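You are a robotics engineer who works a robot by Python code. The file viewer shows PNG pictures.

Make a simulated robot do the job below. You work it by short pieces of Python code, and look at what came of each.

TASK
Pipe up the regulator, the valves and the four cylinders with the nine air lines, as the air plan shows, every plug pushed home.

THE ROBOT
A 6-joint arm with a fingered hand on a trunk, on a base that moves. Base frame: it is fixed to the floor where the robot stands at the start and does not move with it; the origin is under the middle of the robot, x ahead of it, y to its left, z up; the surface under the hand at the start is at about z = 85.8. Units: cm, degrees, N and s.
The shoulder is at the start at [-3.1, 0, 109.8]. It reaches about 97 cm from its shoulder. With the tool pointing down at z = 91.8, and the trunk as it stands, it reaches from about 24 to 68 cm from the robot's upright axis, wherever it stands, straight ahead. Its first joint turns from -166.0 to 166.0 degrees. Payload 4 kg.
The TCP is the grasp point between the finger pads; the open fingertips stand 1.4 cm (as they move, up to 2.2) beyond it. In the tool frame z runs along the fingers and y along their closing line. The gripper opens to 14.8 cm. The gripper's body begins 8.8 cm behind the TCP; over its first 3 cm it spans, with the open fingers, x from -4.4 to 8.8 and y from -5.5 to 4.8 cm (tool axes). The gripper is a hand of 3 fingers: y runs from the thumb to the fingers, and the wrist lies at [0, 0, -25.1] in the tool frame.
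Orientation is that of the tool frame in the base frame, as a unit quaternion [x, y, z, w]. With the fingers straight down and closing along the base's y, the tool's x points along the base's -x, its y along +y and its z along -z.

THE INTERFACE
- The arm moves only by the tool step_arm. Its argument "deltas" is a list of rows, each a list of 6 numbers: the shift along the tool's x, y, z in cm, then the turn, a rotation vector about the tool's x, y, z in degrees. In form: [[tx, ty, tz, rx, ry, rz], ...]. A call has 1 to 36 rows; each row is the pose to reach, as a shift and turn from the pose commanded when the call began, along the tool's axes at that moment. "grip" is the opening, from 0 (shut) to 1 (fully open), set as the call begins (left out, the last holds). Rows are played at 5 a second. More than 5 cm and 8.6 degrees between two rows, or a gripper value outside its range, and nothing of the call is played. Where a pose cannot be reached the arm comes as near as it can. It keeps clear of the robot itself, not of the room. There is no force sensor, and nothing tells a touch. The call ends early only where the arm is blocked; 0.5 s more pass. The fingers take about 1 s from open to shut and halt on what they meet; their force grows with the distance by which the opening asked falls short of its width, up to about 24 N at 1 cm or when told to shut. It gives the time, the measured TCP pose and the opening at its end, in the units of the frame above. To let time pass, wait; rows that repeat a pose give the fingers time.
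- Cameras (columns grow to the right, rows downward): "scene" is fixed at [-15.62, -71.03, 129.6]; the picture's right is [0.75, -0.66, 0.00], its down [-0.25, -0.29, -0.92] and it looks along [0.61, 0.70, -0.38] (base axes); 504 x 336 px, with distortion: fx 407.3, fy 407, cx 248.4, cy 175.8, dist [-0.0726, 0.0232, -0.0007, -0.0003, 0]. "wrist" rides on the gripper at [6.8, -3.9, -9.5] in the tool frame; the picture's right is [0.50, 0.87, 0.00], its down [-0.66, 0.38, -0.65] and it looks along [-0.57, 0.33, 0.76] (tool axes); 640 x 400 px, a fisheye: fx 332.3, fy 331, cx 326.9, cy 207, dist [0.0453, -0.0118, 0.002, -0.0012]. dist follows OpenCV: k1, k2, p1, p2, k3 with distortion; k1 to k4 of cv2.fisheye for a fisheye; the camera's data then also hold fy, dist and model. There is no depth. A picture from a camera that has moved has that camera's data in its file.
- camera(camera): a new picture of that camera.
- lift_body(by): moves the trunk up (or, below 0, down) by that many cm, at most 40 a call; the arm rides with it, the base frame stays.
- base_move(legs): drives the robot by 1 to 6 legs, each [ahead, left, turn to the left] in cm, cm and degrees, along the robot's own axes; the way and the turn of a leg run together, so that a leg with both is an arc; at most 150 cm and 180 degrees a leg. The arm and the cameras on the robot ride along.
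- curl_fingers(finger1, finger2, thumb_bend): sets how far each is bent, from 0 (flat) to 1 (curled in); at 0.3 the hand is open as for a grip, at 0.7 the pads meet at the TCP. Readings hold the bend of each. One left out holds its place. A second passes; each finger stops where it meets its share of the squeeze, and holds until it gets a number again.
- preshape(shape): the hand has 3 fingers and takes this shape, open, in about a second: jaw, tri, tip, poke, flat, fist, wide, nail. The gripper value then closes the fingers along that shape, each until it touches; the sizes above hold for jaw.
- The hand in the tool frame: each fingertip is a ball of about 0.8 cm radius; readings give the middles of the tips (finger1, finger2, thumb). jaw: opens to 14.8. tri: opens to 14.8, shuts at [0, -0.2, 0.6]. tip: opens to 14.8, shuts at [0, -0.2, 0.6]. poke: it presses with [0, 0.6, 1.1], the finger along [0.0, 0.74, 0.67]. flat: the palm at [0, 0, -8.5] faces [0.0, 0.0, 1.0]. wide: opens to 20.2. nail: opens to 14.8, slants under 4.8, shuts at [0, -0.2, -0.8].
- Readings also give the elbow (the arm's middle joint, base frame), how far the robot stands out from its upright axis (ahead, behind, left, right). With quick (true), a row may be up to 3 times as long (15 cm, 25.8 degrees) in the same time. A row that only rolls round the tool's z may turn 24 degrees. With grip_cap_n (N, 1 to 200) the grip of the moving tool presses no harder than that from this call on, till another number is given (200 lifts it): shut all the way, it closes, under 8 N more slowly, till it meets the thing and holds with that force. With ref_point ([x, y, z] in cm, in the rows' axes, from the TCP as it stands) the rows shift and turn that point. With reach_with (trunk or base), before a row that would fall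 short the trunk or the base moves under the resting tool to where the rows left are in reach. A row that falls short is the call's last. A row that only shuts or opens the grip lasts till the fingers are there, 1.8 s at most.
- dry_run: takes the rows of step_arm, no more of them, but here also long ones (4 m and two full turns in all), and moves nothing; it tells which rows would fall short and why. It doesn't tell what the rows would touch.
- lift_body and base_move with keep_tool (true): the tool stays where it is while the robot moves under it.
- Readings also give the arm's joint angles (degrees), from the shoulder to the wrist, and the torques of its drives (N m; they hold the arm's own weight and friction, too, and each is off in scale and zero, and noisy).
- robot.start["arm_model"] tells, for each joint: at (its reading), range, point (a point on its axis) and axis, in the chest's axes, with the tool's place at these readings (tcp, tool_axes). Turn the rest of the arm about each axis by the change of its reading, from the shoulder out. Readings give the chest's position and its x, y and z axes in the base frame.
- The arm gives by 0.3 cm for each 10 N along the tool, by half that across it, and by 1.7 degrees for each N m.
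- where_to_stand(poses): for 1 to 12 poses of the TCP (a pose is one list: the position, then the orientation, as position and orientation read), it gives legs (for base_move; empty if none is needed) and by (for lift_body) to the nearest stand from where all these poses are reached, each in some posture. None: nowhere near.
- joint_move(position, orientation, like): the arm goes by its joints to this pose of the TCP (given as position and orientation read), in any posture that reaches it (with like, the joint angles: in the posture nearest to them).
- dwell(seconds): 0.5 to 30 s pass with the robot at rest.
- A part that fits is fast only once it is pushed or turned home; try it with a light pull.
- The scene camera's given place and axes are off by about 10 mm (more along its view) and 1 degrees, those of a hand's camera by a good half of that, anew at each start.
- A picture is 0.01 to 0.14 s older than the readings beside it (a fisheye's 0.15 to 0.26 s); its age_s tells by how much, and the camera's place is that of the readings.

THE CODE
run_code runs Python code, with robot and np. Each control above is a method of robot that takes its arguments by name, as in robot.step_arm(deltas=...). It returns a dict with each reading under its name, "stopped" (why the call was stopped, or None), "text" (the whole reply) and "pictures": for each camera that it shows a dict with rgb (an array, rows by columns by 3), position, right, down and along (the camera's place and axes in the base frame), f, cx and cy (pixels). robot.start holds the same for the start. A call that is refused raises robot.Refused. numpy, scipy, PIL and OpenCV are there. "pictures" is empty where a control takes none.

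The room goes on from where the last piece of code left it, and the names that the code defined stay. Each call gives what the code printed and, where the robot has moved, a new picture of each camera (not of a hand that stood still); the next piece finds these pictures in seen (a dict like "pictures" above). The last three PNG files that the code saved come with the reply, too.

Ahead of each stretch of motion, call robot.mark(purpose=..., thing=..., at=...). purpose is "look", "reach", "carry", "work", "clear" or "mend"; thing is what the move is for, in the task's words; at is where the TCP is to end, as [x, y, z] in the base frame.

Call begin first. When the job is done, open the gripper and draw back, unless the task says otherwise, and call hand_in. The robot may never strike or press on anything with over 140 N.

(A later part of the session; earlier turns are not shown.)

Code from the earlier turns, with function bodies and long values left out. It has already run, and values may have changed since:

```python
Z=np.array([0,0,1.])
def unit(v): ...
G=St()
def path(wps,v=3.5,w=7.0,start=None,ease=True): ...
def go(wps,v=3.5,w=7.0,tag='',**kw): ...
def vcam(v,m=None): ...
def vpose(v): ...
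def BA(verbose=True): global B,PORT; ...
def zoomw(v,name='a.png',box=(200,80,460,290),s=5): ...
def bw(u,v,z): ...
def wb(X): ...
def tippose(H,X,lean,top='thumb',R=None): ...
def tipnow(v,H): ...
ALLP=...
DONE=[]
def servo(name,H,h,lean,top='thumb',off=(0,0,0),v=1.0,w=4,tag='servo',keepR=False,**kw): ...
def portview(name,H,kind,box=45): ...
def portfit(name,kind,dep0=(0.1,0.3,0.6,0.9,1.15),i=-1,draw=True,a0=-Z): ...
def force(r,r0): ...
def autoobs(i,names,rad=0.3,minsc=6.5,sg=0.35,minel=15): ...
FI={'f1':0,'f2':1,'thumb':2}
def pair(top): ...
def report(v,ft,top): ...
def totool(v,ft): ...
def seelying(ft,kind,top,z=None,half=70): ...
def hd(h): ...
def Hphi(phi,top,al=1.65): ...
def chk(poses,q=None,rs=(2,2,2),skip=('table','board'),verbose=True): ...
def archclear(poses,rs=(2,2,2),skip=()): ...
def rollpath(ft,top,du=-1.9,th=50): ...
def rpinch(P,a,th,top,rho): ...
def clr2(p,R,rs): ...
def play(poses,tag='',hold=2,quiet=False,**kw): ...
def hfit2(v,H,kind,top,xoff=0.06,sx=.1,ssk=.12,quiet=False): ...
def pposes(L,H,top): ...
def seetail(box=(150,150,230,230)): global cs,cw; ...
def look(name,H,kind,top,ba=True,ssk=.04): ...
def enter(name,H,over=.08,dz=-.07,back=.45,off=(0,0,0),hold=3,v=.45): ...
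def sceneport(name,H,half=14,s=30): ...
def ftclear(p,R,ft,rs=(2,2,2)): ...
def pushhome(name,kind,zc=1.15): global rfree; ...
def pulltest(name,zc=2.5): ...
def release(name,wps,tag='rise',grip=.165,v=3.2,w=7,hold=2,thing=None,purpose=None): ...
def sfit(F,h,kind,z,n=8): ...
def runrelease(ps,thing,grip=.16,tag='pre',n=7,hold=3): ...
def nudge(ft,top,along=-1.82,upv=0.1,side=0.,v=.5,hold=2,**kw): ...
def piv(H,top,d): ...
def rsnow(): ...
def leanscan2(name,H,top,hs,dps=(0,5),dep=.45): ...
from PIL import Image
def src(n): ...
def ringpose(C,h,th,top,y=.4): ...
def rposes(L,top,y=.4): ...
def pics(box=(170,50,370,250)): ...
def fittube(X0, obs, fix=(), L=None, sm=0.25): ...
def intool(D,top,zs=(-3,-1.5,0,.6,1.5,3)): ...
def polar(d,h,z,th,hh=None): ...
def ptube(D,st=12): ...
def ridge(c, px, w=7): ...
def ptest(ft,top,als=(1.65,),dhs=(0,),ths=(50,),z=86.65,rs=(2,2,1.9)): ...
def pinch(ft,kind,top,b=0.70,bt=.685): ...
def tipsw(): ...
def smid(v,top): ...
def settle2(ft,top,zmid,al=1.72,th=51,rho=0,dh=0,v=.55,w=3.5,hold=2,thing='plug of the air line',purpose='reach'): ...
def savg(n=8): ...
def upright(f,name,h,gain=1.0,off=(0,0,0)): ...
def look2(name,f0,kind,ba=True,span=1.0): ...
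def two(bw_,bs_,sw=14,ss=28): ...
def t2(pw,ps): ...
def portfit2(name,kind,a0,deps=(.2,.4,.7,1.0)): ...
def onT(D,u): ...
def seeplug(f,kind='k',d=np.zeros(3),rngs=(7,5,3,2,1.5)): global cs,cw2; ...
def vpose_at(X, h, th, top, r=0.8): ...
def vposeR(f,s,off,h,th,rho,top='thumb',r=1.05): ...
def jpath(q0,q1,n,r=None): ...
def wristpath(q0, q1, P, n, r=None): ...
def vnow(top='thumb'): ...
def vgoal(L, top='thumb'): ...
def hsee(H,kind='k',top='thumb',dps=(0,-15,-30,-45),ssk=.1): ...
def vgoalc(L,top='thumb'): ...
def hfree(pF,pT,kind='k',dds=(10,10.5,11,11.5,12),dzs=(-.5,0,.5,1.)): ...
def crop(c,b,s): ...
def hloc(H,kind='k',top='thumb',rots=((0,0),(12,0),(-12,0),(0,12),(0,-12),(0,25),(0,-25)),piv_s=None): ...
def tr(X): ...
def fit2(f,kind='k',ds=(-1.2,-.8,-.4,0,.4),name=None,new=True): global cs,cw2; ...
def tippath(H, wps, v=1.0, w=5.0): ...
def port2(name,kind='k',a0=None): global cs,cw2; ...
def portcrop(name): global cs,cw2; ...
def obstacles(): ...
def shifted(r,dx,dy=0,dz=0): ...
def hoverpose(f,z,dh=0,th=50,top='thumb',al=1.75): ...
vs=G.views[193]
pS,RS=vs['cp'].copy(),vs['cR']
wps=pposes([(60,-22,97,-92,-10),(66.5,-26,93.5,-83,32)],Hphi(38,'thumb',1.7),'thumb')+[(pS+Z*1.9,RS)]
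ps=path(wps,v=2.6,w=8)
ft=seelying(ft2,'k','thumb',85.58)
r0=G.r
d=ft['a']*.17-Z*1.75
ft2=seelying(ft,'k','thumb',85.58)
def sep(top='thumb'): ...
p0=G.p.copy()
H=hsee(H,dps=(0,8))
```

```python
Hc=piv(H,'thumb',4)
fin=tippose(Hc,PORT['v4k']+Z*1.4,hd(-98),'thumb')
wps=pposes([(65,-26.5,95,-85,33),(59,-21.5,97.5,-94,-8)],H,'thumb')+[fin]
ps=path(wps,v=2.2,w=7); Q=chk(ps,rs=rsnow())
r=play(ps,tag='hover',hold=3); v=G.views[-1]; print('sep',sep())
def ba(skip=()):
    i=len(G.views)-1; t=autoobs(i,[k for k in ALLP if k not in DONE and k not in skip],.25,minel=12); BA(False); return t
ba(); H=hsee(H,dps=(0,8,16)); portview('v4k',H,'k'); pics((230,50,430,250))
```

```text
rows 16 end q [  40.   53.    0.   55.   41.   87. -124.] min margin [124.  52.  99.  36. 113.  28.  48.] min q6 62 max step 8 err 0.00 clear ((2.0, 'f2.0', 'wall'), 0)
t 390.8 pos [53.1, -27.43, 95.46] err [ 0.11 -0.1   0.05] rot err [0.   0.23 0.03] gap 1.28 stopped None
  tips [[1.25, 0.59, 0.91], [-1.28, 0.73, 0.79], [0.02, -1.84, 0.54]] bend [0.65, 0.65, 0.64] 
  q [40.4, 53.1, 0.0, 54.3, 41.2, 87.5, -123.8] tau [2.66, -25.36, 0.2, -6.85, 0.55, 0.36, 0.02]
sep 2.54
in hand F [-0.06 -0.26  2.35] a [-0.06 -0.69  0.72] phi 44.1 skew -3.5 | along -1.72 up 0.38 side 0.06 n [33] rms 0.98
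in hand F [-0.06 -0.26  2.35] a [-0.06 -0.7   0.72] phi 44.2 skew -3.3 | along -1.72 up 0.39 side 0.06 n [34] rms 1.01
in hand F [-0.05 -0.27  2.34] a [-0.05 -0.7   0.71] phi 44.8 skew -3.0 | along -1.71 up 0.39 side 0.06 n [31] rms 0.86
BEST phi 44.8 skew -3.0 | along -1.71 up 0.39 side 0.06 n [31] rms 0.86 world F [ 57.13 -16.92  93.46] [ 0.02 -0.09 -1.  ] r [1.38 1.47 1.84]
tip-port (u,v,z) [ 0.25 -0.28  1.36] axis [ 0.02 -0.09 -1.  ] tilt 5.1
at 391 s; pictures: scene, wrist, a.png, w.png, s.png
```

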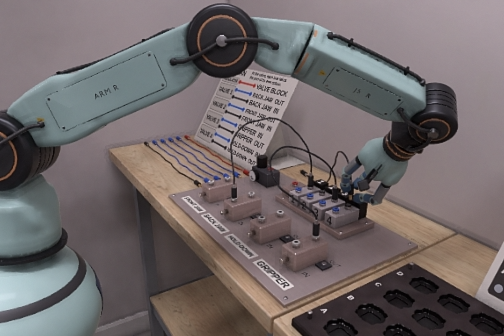

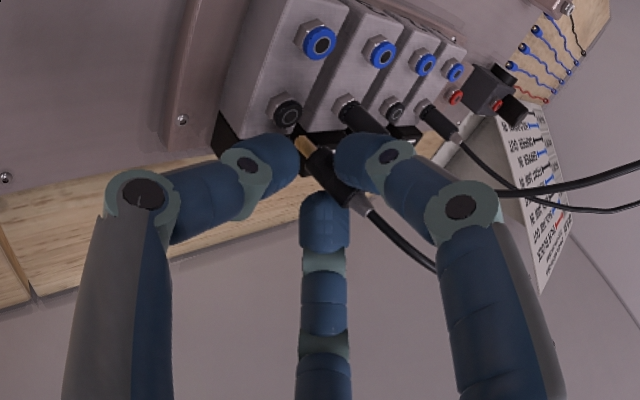

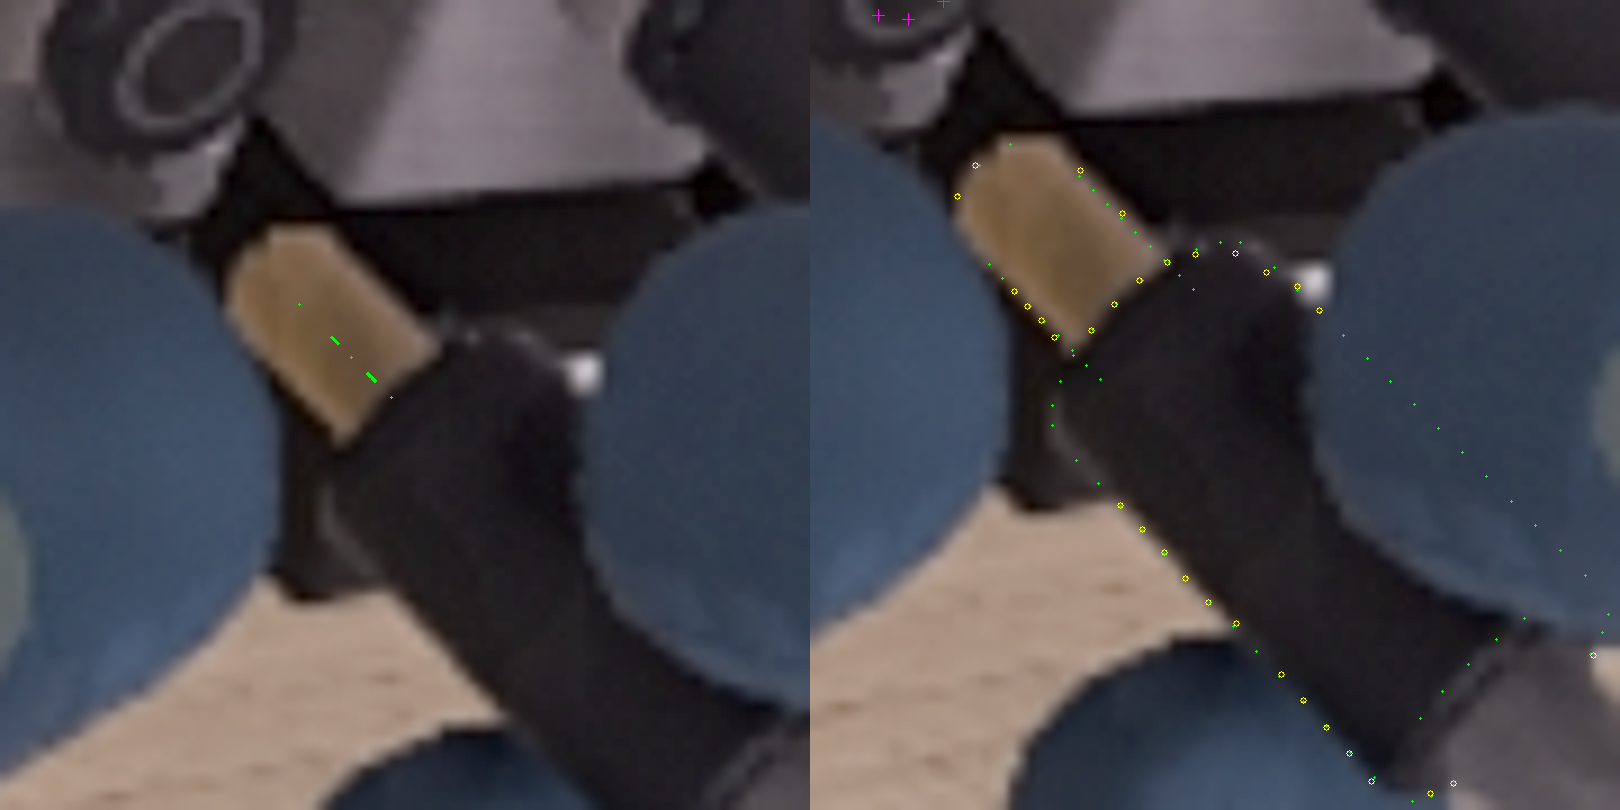

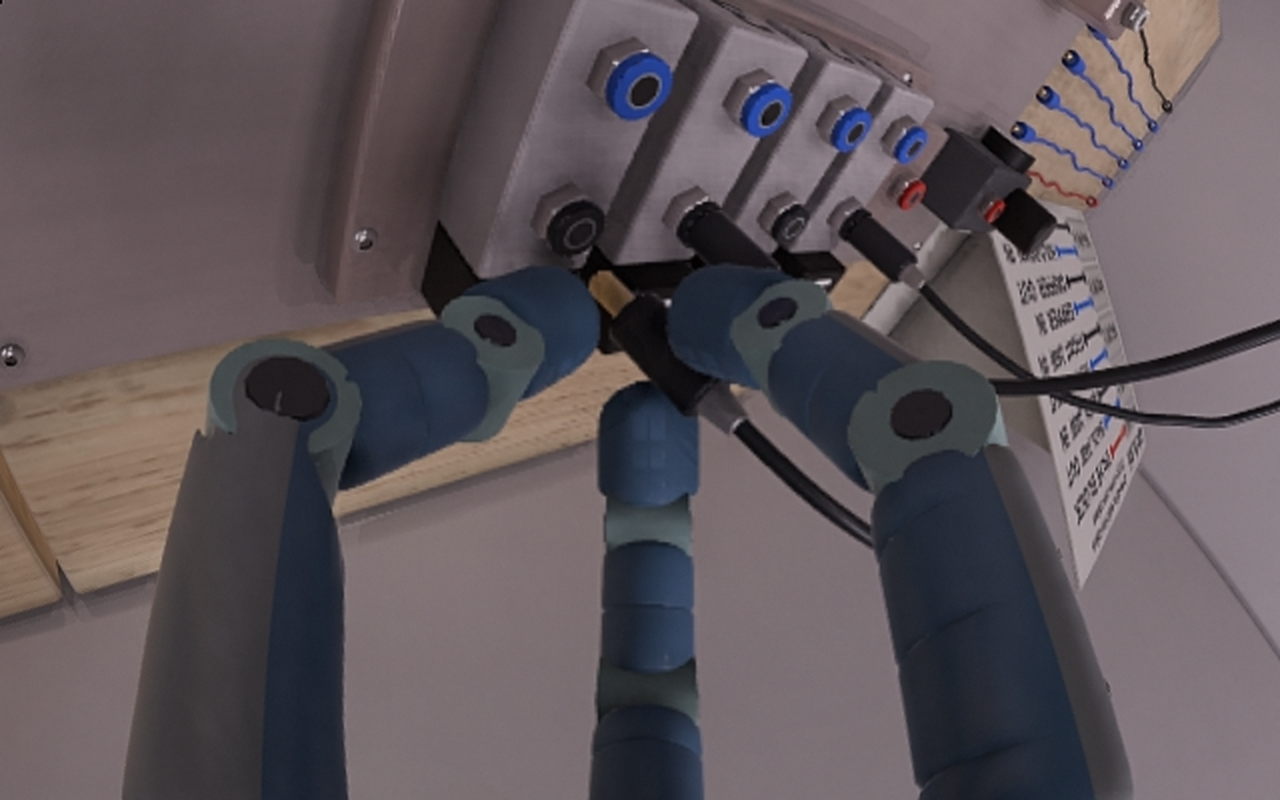

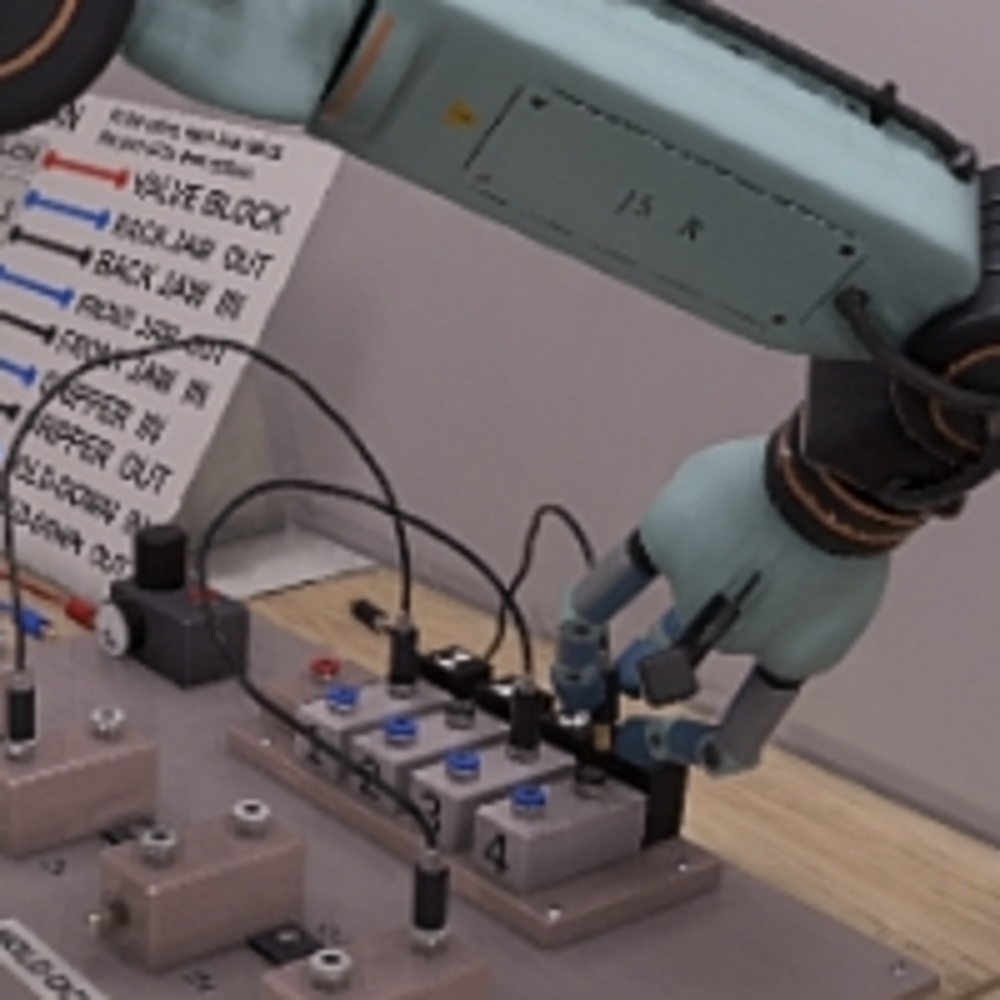

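```python
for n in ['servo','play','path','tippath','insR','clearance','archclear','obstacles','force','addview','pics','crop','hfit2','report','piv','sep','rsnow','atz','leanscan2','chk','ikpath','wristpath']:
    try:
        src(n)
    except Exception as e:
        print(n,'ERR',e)
portview('v4k',H,'k')
```

```text
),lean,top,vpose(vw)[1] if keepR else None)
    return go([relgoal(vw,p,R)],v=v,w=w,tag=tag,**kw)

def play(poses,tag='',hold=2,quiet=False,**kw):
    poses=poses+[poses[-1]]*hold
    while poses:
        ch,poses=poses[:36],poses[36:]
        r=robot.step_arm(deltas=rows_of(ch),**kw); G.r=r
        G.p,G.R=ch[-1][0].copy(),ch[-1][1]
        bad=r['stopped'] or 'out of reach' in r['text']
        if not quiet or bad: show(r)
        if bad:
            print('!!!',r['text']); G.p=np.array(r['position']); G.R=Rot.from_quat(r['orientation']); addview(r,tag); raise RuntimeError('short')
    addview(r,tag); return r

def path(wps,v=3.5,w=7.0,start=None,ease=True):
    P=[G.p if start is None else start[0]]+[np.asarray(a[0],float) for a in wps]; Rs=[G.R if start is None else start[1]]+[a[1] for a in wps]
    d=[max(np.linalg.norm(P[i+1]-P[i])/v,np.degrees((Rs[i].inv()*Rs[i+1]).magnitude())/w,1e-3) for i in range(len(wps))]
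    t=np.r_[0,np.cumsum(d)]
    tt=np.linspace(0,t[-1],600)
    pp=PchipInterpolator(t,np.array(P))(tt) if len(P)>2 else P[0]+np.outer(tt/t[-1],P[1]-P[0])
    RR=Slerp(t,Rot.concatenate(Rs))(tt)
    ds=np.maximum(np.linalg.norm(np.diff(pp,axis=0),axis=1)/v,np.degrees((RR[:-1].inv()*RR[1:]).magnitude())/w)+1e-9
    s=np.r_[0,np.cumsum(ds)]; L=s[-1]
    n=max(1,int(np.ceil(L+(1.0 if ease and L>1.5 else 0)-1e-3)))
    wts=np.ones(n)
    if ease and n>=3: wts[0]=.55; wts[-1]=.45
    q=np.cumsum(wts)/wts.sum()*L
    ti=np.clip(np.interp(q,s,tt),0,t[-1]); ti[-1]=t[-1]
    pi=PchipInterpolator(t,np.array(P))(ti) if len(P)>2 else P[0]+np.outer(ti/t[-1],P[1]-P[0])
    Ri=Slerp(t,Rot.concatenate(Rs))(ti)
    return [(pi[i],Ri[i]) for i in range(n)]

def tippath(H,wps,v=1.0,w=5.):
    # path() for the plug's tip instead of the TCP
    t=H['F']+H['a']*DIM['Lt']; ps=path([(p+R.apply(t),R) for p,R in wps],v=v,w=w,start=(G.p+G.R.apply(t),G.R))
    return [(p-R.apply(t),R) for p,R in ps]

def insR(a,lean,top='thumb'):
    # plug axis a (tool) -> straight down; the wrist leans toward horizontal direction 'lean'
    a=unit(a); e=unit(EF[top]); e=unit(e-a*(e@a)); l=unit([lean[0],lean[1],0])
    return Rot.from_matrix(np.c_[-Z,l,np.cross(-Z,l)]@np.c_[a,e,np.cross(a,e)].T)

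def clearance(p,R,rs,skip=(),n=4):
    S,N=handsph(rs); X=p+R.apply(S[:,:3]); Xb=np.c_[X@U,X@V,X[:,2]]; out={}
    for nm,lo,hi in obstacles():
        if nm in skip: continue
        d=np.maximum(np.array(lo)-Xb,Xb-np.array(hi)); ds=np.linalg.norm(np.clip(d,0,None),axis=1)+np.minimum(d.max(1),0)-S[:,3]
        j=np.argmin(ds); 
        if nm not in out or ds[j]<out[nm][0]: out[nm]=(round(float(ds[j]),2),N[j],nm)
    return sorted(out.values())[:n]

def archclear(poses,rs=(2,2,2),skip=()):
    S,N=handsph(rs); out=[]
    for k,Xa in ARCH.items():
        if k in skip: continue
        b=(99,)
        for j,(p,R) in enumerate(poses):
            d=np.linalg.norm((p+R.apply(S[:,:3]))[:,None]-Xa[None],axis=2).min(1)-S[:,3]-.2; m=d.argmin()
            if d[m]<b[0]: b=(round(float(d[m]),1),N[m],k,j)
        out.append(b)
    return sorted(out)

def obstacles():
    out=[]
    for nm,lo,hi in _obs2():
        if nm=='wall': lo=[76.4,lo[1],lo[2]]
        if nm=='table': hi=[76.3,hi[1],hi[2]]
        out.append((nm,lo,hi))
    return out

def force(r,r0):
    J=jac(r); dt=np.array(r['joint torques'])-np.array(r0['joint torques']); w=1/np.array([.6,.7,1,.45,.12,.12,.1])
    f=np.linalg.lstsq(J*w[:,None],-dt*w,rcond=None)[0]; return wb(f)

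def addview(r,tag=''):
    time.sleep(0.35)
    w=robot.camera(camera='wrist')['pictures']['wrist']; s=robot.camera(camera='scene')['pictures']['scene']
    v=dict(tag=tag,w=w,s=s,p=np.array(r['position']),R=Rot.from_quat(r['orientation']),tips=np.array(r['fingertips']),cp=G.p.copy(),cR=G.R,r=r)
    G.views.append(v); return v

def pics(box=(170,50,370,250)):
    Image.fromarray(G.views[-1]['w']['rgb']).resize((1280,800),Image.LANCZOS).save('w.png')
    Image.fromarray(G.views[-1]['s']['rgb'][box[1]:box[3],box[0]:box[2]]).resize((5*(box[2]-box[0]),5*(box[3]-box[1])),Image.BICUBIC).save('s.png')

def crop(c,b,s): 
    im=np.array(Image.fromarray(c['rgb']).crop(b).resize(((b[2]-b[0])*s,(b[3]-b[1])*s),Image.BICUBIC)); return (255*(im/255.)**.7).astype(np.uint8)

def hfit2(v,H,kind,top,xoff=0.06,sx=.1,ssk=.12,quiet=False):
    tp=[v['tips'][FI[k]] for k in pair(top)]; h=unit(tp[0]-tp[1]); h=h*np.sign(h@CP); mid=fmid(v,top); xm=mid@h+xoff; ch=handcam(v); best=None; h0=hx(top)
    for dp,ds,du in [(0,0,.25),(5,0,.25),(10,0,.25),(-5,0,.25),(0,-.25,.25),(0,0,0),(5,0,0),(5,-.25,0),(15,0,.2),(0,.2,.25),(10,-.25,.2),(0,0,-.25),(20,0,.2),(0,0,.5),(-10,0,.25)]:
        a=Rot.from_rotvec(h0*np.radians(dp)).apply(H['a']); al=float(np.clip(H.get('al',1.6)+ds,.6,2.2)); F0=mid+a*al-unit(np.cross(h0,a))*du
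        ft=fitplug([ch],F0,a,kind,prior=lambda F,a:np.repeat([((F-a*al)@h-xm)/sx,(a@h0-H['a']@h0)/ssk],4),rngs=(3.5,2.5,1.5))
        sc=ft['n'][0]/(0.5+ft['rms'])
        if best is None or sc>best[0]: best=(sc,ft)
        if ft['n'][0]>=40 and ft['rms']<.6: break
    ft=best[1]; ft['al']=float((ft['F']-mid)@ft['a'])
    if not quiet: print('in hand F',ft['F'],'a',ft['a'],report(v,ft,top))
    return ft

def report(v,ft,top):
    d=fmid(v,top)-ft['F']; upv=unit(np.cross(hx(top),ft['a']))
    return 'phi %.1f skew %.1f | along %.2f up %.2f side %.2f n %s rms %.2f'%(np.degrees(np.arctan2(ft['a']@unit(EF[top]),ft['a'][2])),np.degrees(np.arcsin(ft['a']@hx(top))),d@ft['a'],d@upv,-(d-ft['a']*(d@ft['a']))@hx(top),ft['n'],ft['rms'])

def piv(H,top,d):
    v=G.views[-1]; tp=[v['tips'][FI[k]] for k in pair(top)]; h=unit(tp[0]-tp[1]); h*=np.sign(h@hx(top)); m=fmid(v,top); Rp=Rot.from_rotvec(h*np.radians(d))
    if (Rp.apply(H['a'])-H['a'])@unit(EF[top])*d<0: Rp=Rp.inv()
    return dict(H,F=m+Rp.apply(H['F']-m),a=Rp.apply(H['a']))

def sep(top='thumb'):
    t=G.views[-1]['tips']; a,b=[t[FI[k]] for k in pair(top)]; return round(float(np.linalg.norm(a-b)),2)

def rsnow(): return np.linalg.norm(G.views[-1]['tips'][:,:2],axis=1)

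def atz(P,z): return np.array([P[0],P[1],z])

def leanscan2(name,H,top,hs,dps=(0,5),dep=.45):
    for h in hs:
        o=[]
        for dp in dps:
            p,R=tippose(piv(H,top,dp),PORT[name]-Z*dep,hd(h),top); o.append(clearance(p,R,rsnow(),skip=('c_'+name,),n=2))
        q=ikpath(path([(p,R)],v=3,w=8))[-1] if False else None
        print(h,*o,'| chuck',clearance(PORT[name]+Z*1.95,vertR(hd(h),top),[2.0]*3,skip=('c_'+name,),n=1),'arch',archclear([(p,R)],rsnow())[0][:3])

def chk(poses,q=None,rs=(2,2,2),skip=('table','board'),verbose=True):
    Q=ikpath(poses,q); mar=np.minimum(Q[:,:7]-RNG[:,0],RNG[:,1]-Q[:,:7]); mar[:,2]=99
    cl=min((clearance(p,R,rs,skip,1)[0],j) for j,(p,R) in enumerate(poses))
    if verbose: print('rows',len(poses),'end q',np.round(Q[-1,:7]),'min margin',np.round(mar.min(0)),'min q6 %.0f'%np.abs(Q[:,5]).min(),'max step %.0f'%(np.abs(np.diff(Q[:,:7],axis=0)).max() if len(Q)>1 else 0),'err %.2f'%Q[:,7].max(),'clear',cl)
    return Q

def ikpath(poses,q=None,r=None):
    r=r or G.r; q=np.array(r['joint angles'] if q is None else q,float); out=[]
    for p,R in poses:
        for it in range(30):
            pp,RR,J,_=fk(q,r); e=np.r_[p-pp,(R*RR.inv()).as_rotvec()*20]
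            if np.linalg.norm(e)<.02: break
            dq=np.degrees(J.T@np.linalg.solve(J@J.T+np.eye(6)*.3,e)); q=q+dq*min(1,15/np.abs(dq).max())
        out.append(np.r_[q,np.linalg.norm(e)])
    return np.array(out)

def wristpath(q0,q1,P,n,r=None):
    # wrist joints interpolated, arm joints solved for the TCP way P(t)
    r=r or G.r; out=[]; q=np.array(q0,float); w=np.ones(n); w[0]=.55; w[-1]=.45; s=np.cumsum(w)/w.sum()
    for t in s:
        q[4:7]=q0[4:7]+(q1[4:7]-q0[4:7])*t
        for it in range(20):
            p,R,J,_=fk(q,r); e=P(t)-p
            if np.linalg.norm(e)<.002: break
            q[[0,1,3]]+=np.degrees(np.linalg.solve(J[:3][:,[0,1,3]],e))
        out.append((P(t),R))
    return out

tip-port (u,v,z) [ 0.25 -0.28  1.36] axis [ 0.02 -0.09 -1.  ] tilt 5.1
at 391 s; pictures: a.png
```

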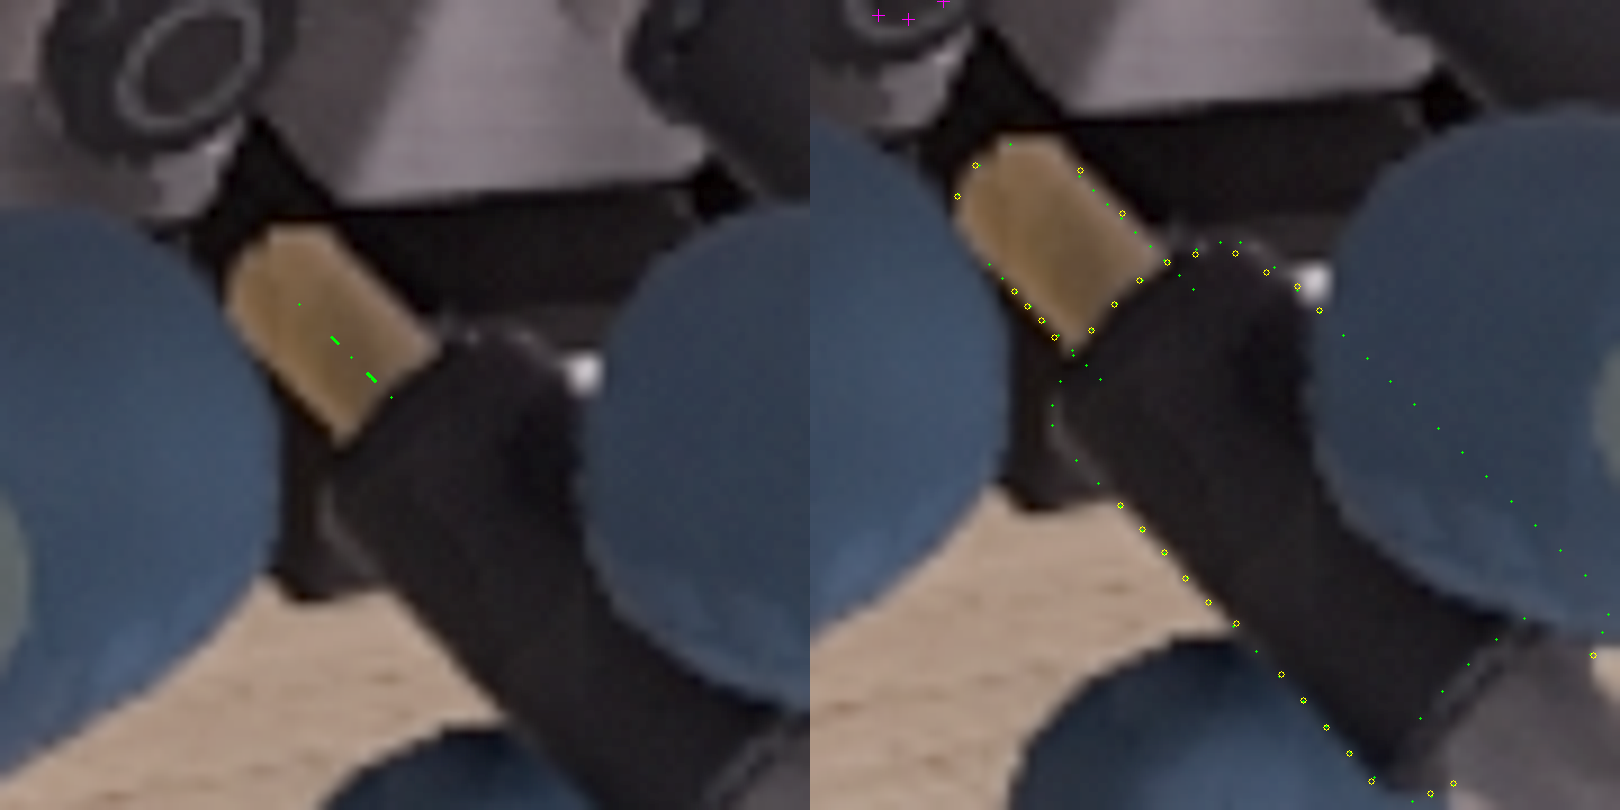

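```python
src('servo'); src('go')
leanscan2('v4k',H,'thumb',[-110,-98,-90,-80])
pics()
```

```text
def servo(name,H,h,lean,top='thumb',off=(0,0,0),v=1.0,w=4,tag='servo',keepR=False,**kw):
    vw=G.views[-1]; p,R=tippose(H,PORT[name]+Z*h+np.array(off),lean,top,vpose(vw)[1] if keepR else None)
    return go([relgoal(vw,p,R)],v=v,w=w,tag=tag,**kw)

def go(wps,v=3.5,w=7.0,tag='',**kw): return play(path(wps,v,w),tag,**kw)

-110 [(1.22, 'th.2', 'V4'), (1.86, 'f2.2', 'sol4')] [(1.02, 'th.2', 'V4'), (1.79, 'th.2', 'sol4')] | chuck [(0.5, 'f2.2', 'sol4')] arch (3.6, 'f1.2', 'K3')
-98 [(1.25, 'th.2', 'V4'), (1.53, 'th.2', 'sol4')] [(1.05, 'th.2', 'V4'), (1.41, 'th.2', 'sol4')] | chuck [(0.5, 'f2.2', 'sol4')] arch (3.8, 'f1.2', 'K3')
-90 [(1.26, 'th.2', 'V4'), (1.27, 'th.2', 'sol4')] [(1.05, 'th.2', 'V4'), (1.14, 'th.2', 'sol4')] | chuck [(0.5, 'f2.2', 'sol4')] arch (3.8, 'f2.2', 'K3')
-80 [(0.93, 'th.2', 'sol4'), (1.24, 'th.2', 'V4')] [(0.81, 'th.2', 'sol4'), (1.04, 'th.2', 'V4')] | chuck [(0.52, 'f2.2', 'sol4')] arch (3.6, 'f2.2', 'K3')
at 391 s; pictures: w.png, s.png
```

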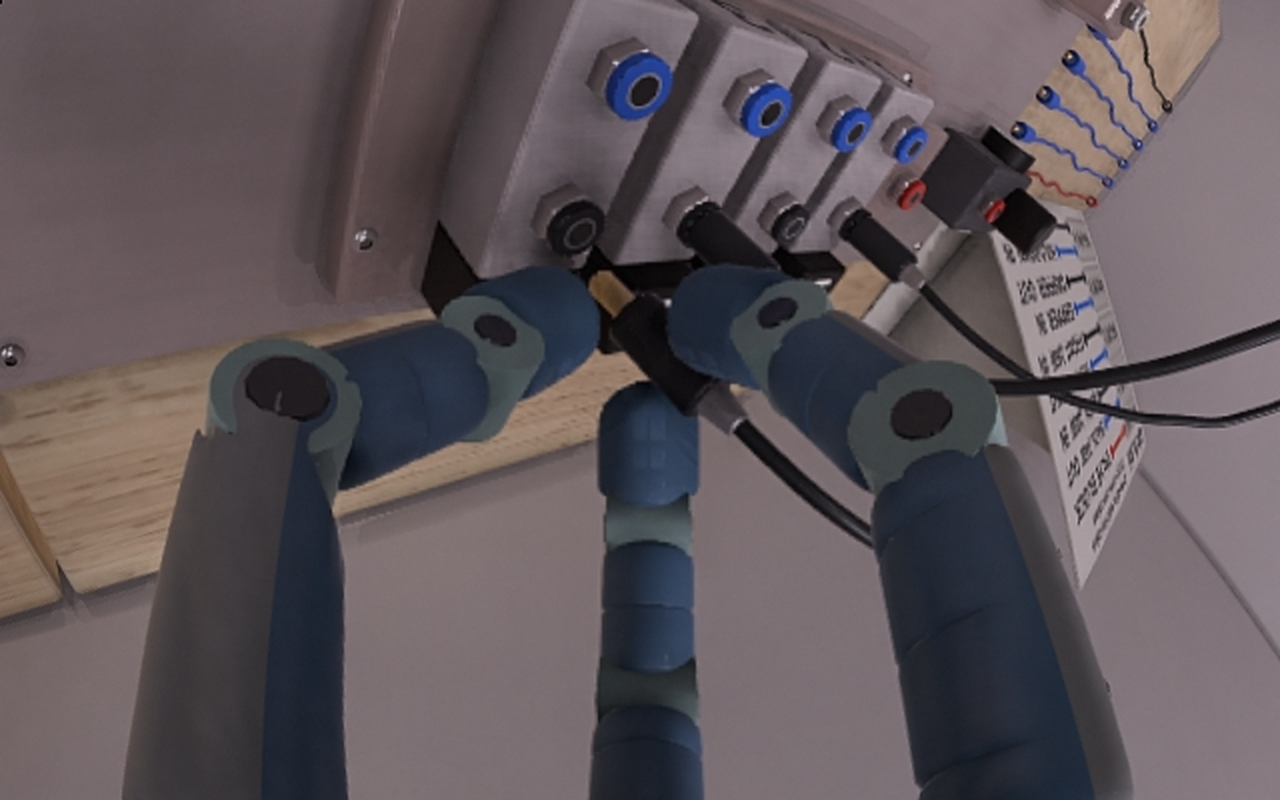

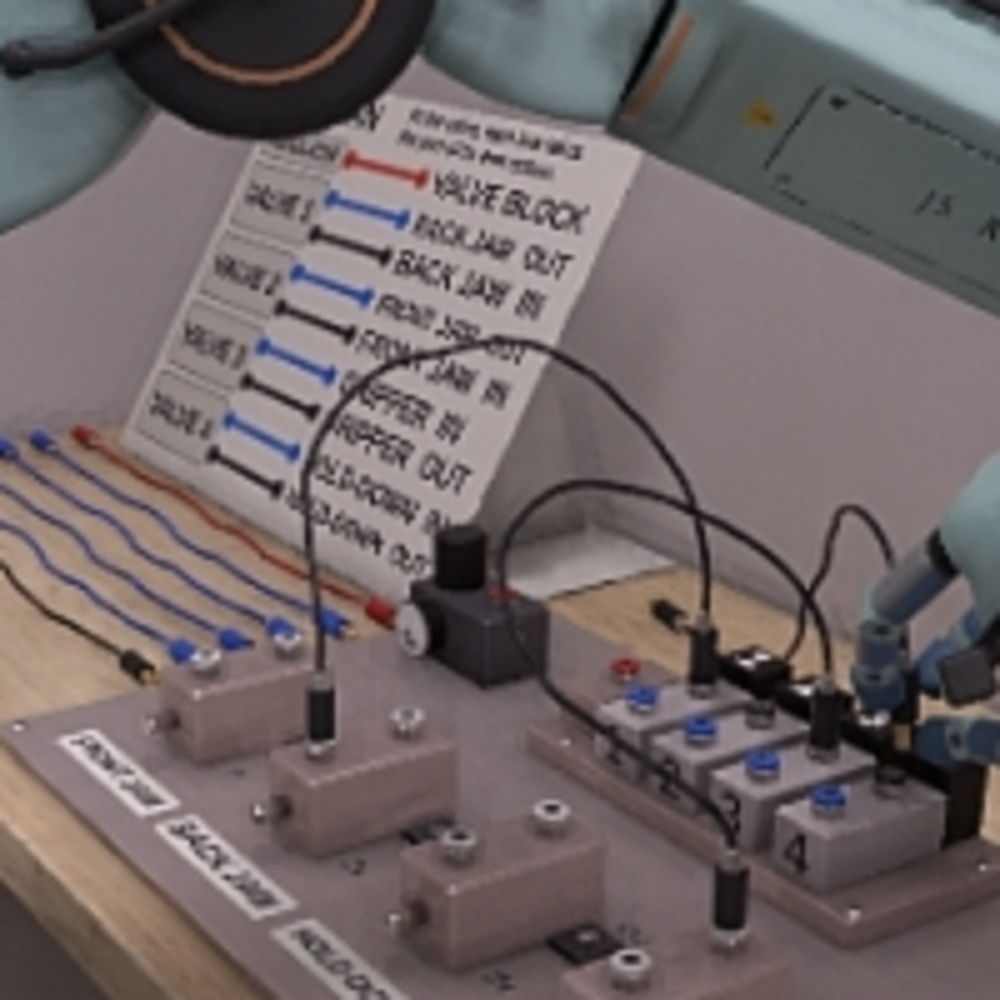

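```python
robot.mark(purpose='carry',thing='black air line plug to valve 4 black port',at=(G.p-Z*1.6).tolist())
servo('v4k',H,.35,hd(-98))
H=look('v4k',H,'k','thumb')
```

```text
t 391.8 pos [52.92, -27.51, 94.25] err [ 0.05 -0.21 -0.04] rot err [-0.02  0.12 -0.35] gap 1.28 stopped None
  tips [[1.25, 0.59, 0.91], [-1.28, 0.73, 0.79], [0.02, -1.84, 0.54]] bend [0.65, 0.65, 0.64] 
  q [41.1, 58.5, 0.0, 47.9, 43.4, 93.6, -123.8] tau [2.45, -26.26, -0.14, -6.57, 0.69, 0.27, 0.01]
in hand F [-0.02 -0.29  2.29] a [-0.06 -0.71  0.7 ] phi 45.3 skew -3.3 | along -1.69 up 0.35 side 0.09 n [31] rms 0.99
tip-port (u,v,z) [-0.08 -0.09  0.37] axis [ 0.01 -0.01 -1.  ] tilt 0.6
at 392 s; pictures: scene, wrist, c.png, a.png
```

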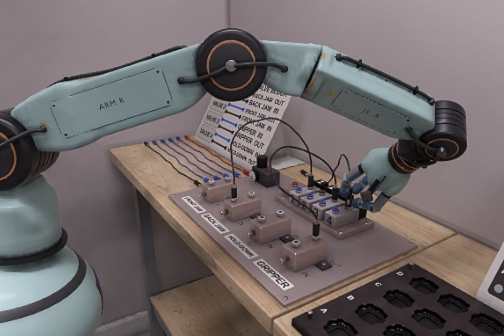

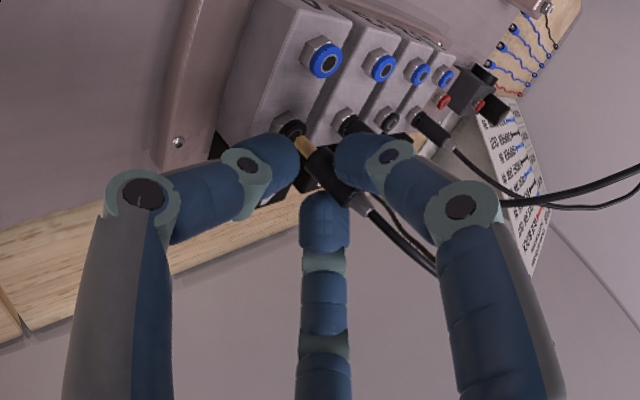

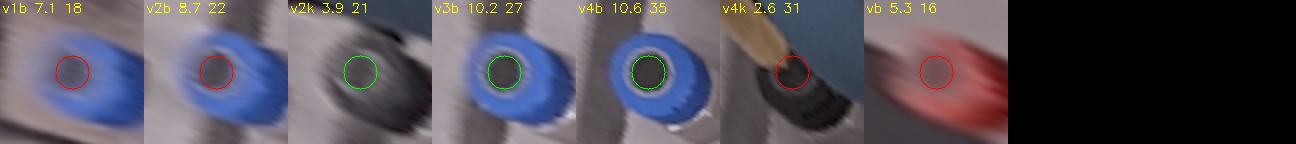

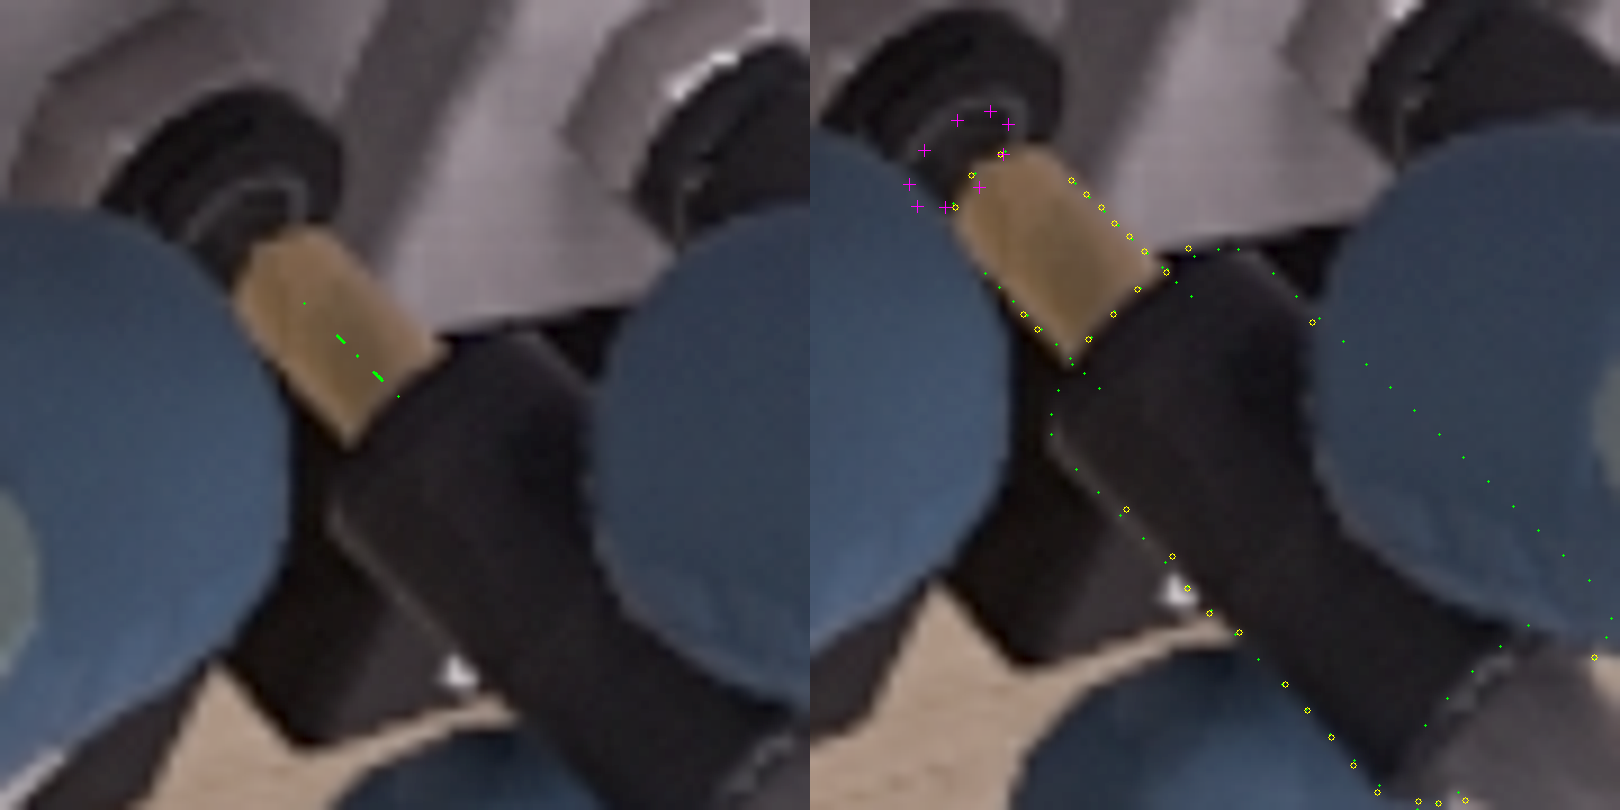

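```python
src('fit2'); portcrop('v4k')
p,R=vpose(G.views[-1]); c=vcam(G.views[-1]); print('ray',wb(unit(PORT['v4k']-c['position'])))
```

```text
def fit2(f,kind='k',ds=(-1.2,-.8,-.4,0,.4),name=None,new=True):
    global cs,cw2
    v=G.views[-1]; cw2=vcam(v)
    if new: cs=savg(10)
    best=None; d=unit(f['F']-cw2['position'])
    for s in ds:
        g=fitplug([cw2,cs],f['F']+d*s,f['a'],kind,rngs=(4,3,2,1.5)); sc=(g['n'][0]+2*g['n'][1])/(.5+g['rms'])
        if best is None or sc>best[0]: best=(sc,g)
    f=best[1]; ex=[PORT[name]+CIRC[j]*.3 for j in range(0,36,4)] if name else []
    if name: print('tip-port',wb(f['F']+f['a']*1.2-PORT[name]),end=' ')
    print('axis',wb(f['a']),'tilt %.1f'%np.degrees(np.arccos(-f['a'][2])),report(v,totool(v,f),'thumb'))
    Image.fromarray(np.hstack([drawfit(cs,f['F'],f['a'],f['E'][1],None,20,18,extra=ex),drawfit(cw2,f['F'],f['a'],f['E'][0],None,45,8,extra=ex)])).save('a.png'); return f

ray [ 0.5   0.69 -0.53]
at 392 s; pictures: b.png
```

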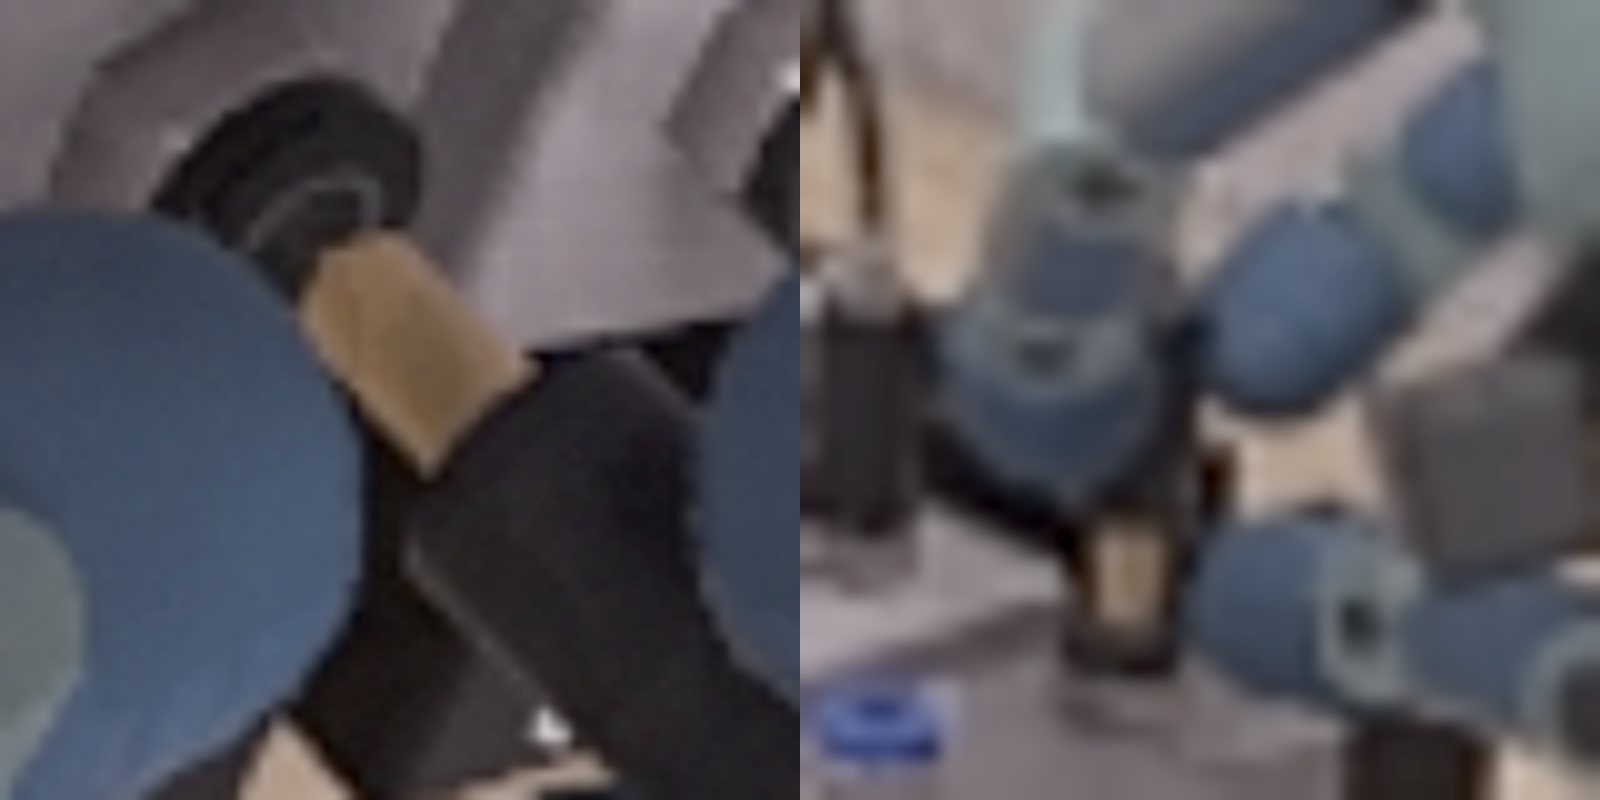

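```python
rfree=G.r; vw=G.views[-1]; T,a=tipnow(vw,H); P=PORT['v4k']
d=P-T; d[2]=0
p1=G.p+d*.8-Z*.30; p2=p1-Z*.65
robot.mark(purpose='work',thing='enter the plug into valve 4 black port',at=p2.tolist())
play(path([(p1,G.R),(p2,G.R)],v=.25,ease=False),tag='enter',hold=3)
print(force(G.r,rfree)); f=portfit('v4k','k'); portcrop('v4k')
```

```text
t 393.4 pos [52.74, -27.36, 93.47] err [-0.2  -0.12  0.13] rot err [ 0.08  0.06 -0.24] gap 1.35 stopped None
  tips [[1.25, 0.68, 1.01], [-1.1, 0.95, 0.89], [0.02, -1.84, 0.54]] bend [0.65, 0.65, 0.64] 
  q [40.9, 58.9, 0.0, 48.4, 43.6, 92.8, -124.5] tau [2.58, -24.61, -0.02, -5.94, 0.05, 0.09, 0.0]
[0.96 0.56 2.7 ]
gap 0.46 axis [ 0.35  0.47 -0.81] tilt 35.9 at port [-0.03  0.02] [28] rms 0.40 sd [0.04 0.04 0.05 0.05 0.04] | tool F [-0.02 -0.66  2.33] [-0.34 -0.2   0.92]
at 393 s; pictures: scene, wrist, a.png, b.png
```

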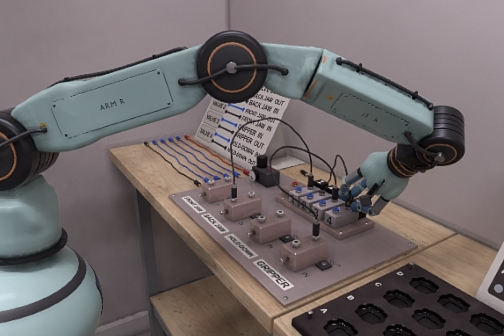

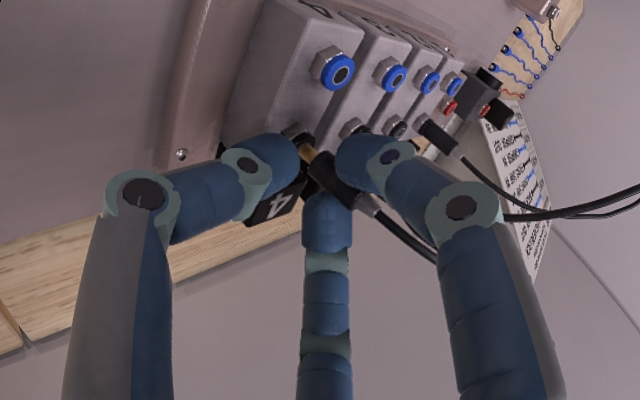

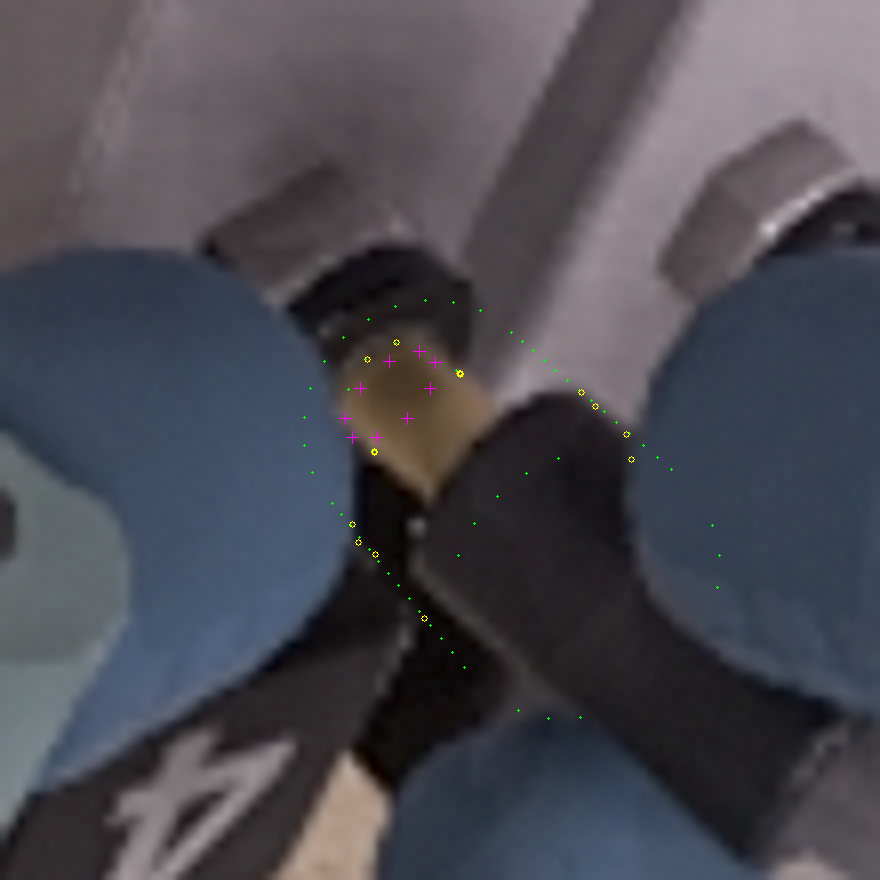

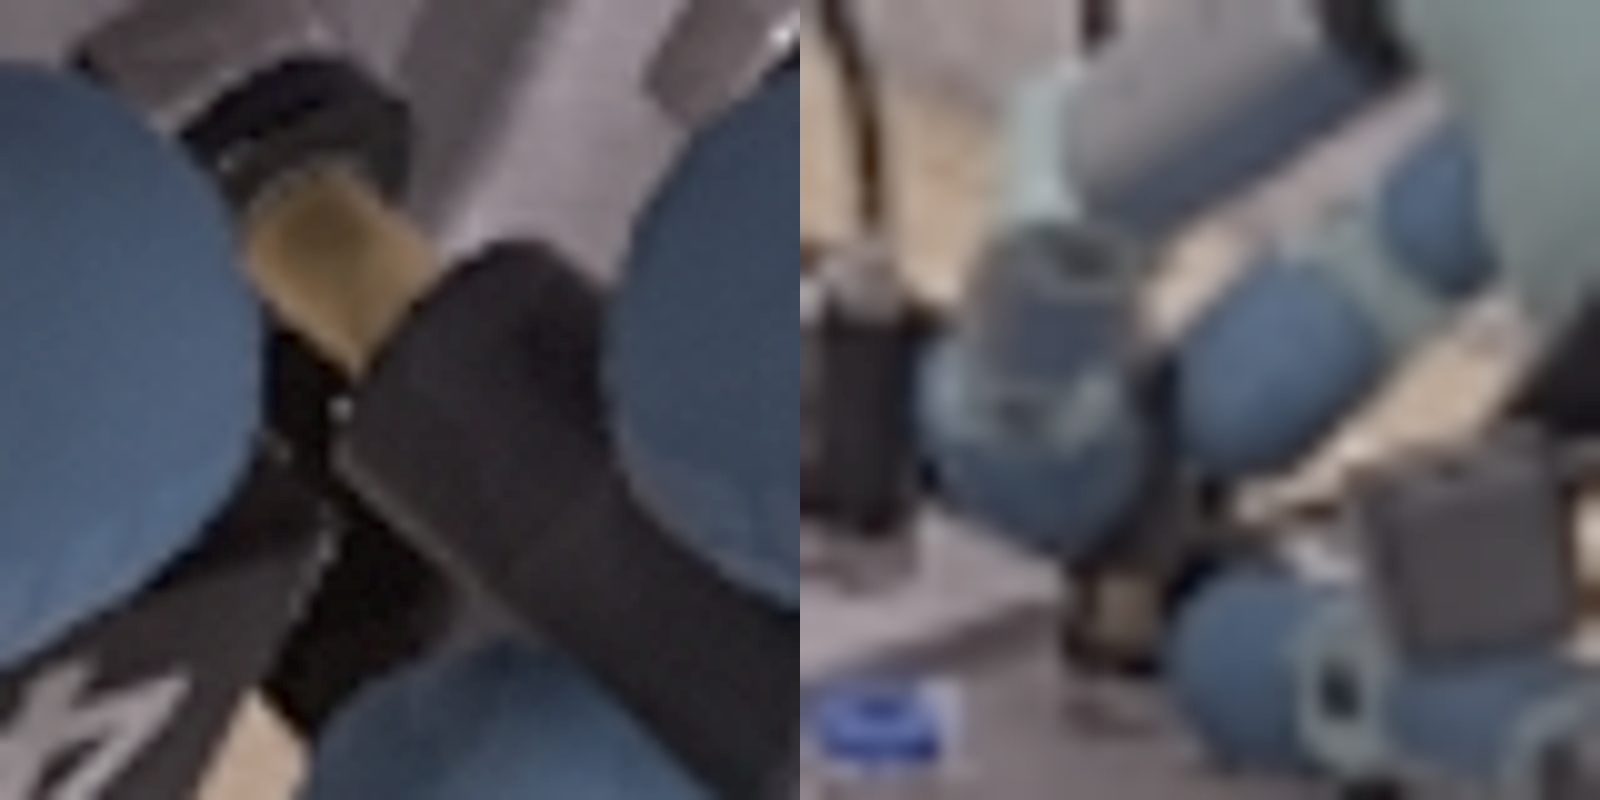

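```python
f=portfit('v4k','k',dep0=(0.2,0.3,0.4)); print(sep(), report(G.views[-1],totool(G.views[-1],f),'thumb'))
Image.fromarray(np.hstack([zoomw(G.views[-2],None,(270,110,390,240),6),zoomw(G.views[-1],None,(270,110,390,240),6)])).save('b.png')
```

```text
gap 0.87 axis [ 0.08 -0.04 -1.  ] tilt 5.2 at port [-0.01  0.01] [30] rms 0.55 sd [0.02 0.02 0.02 0.02 0.02] | tool F [-0.09 -0.13  2.15] [-0.14 -0.72  0.68]
2.37 phi 46.7 skew -7.8 | along -1.52 up 0.22 side 0.04 n [30] rms 0.55
at 393 s; pictures: a.png, b.png
```

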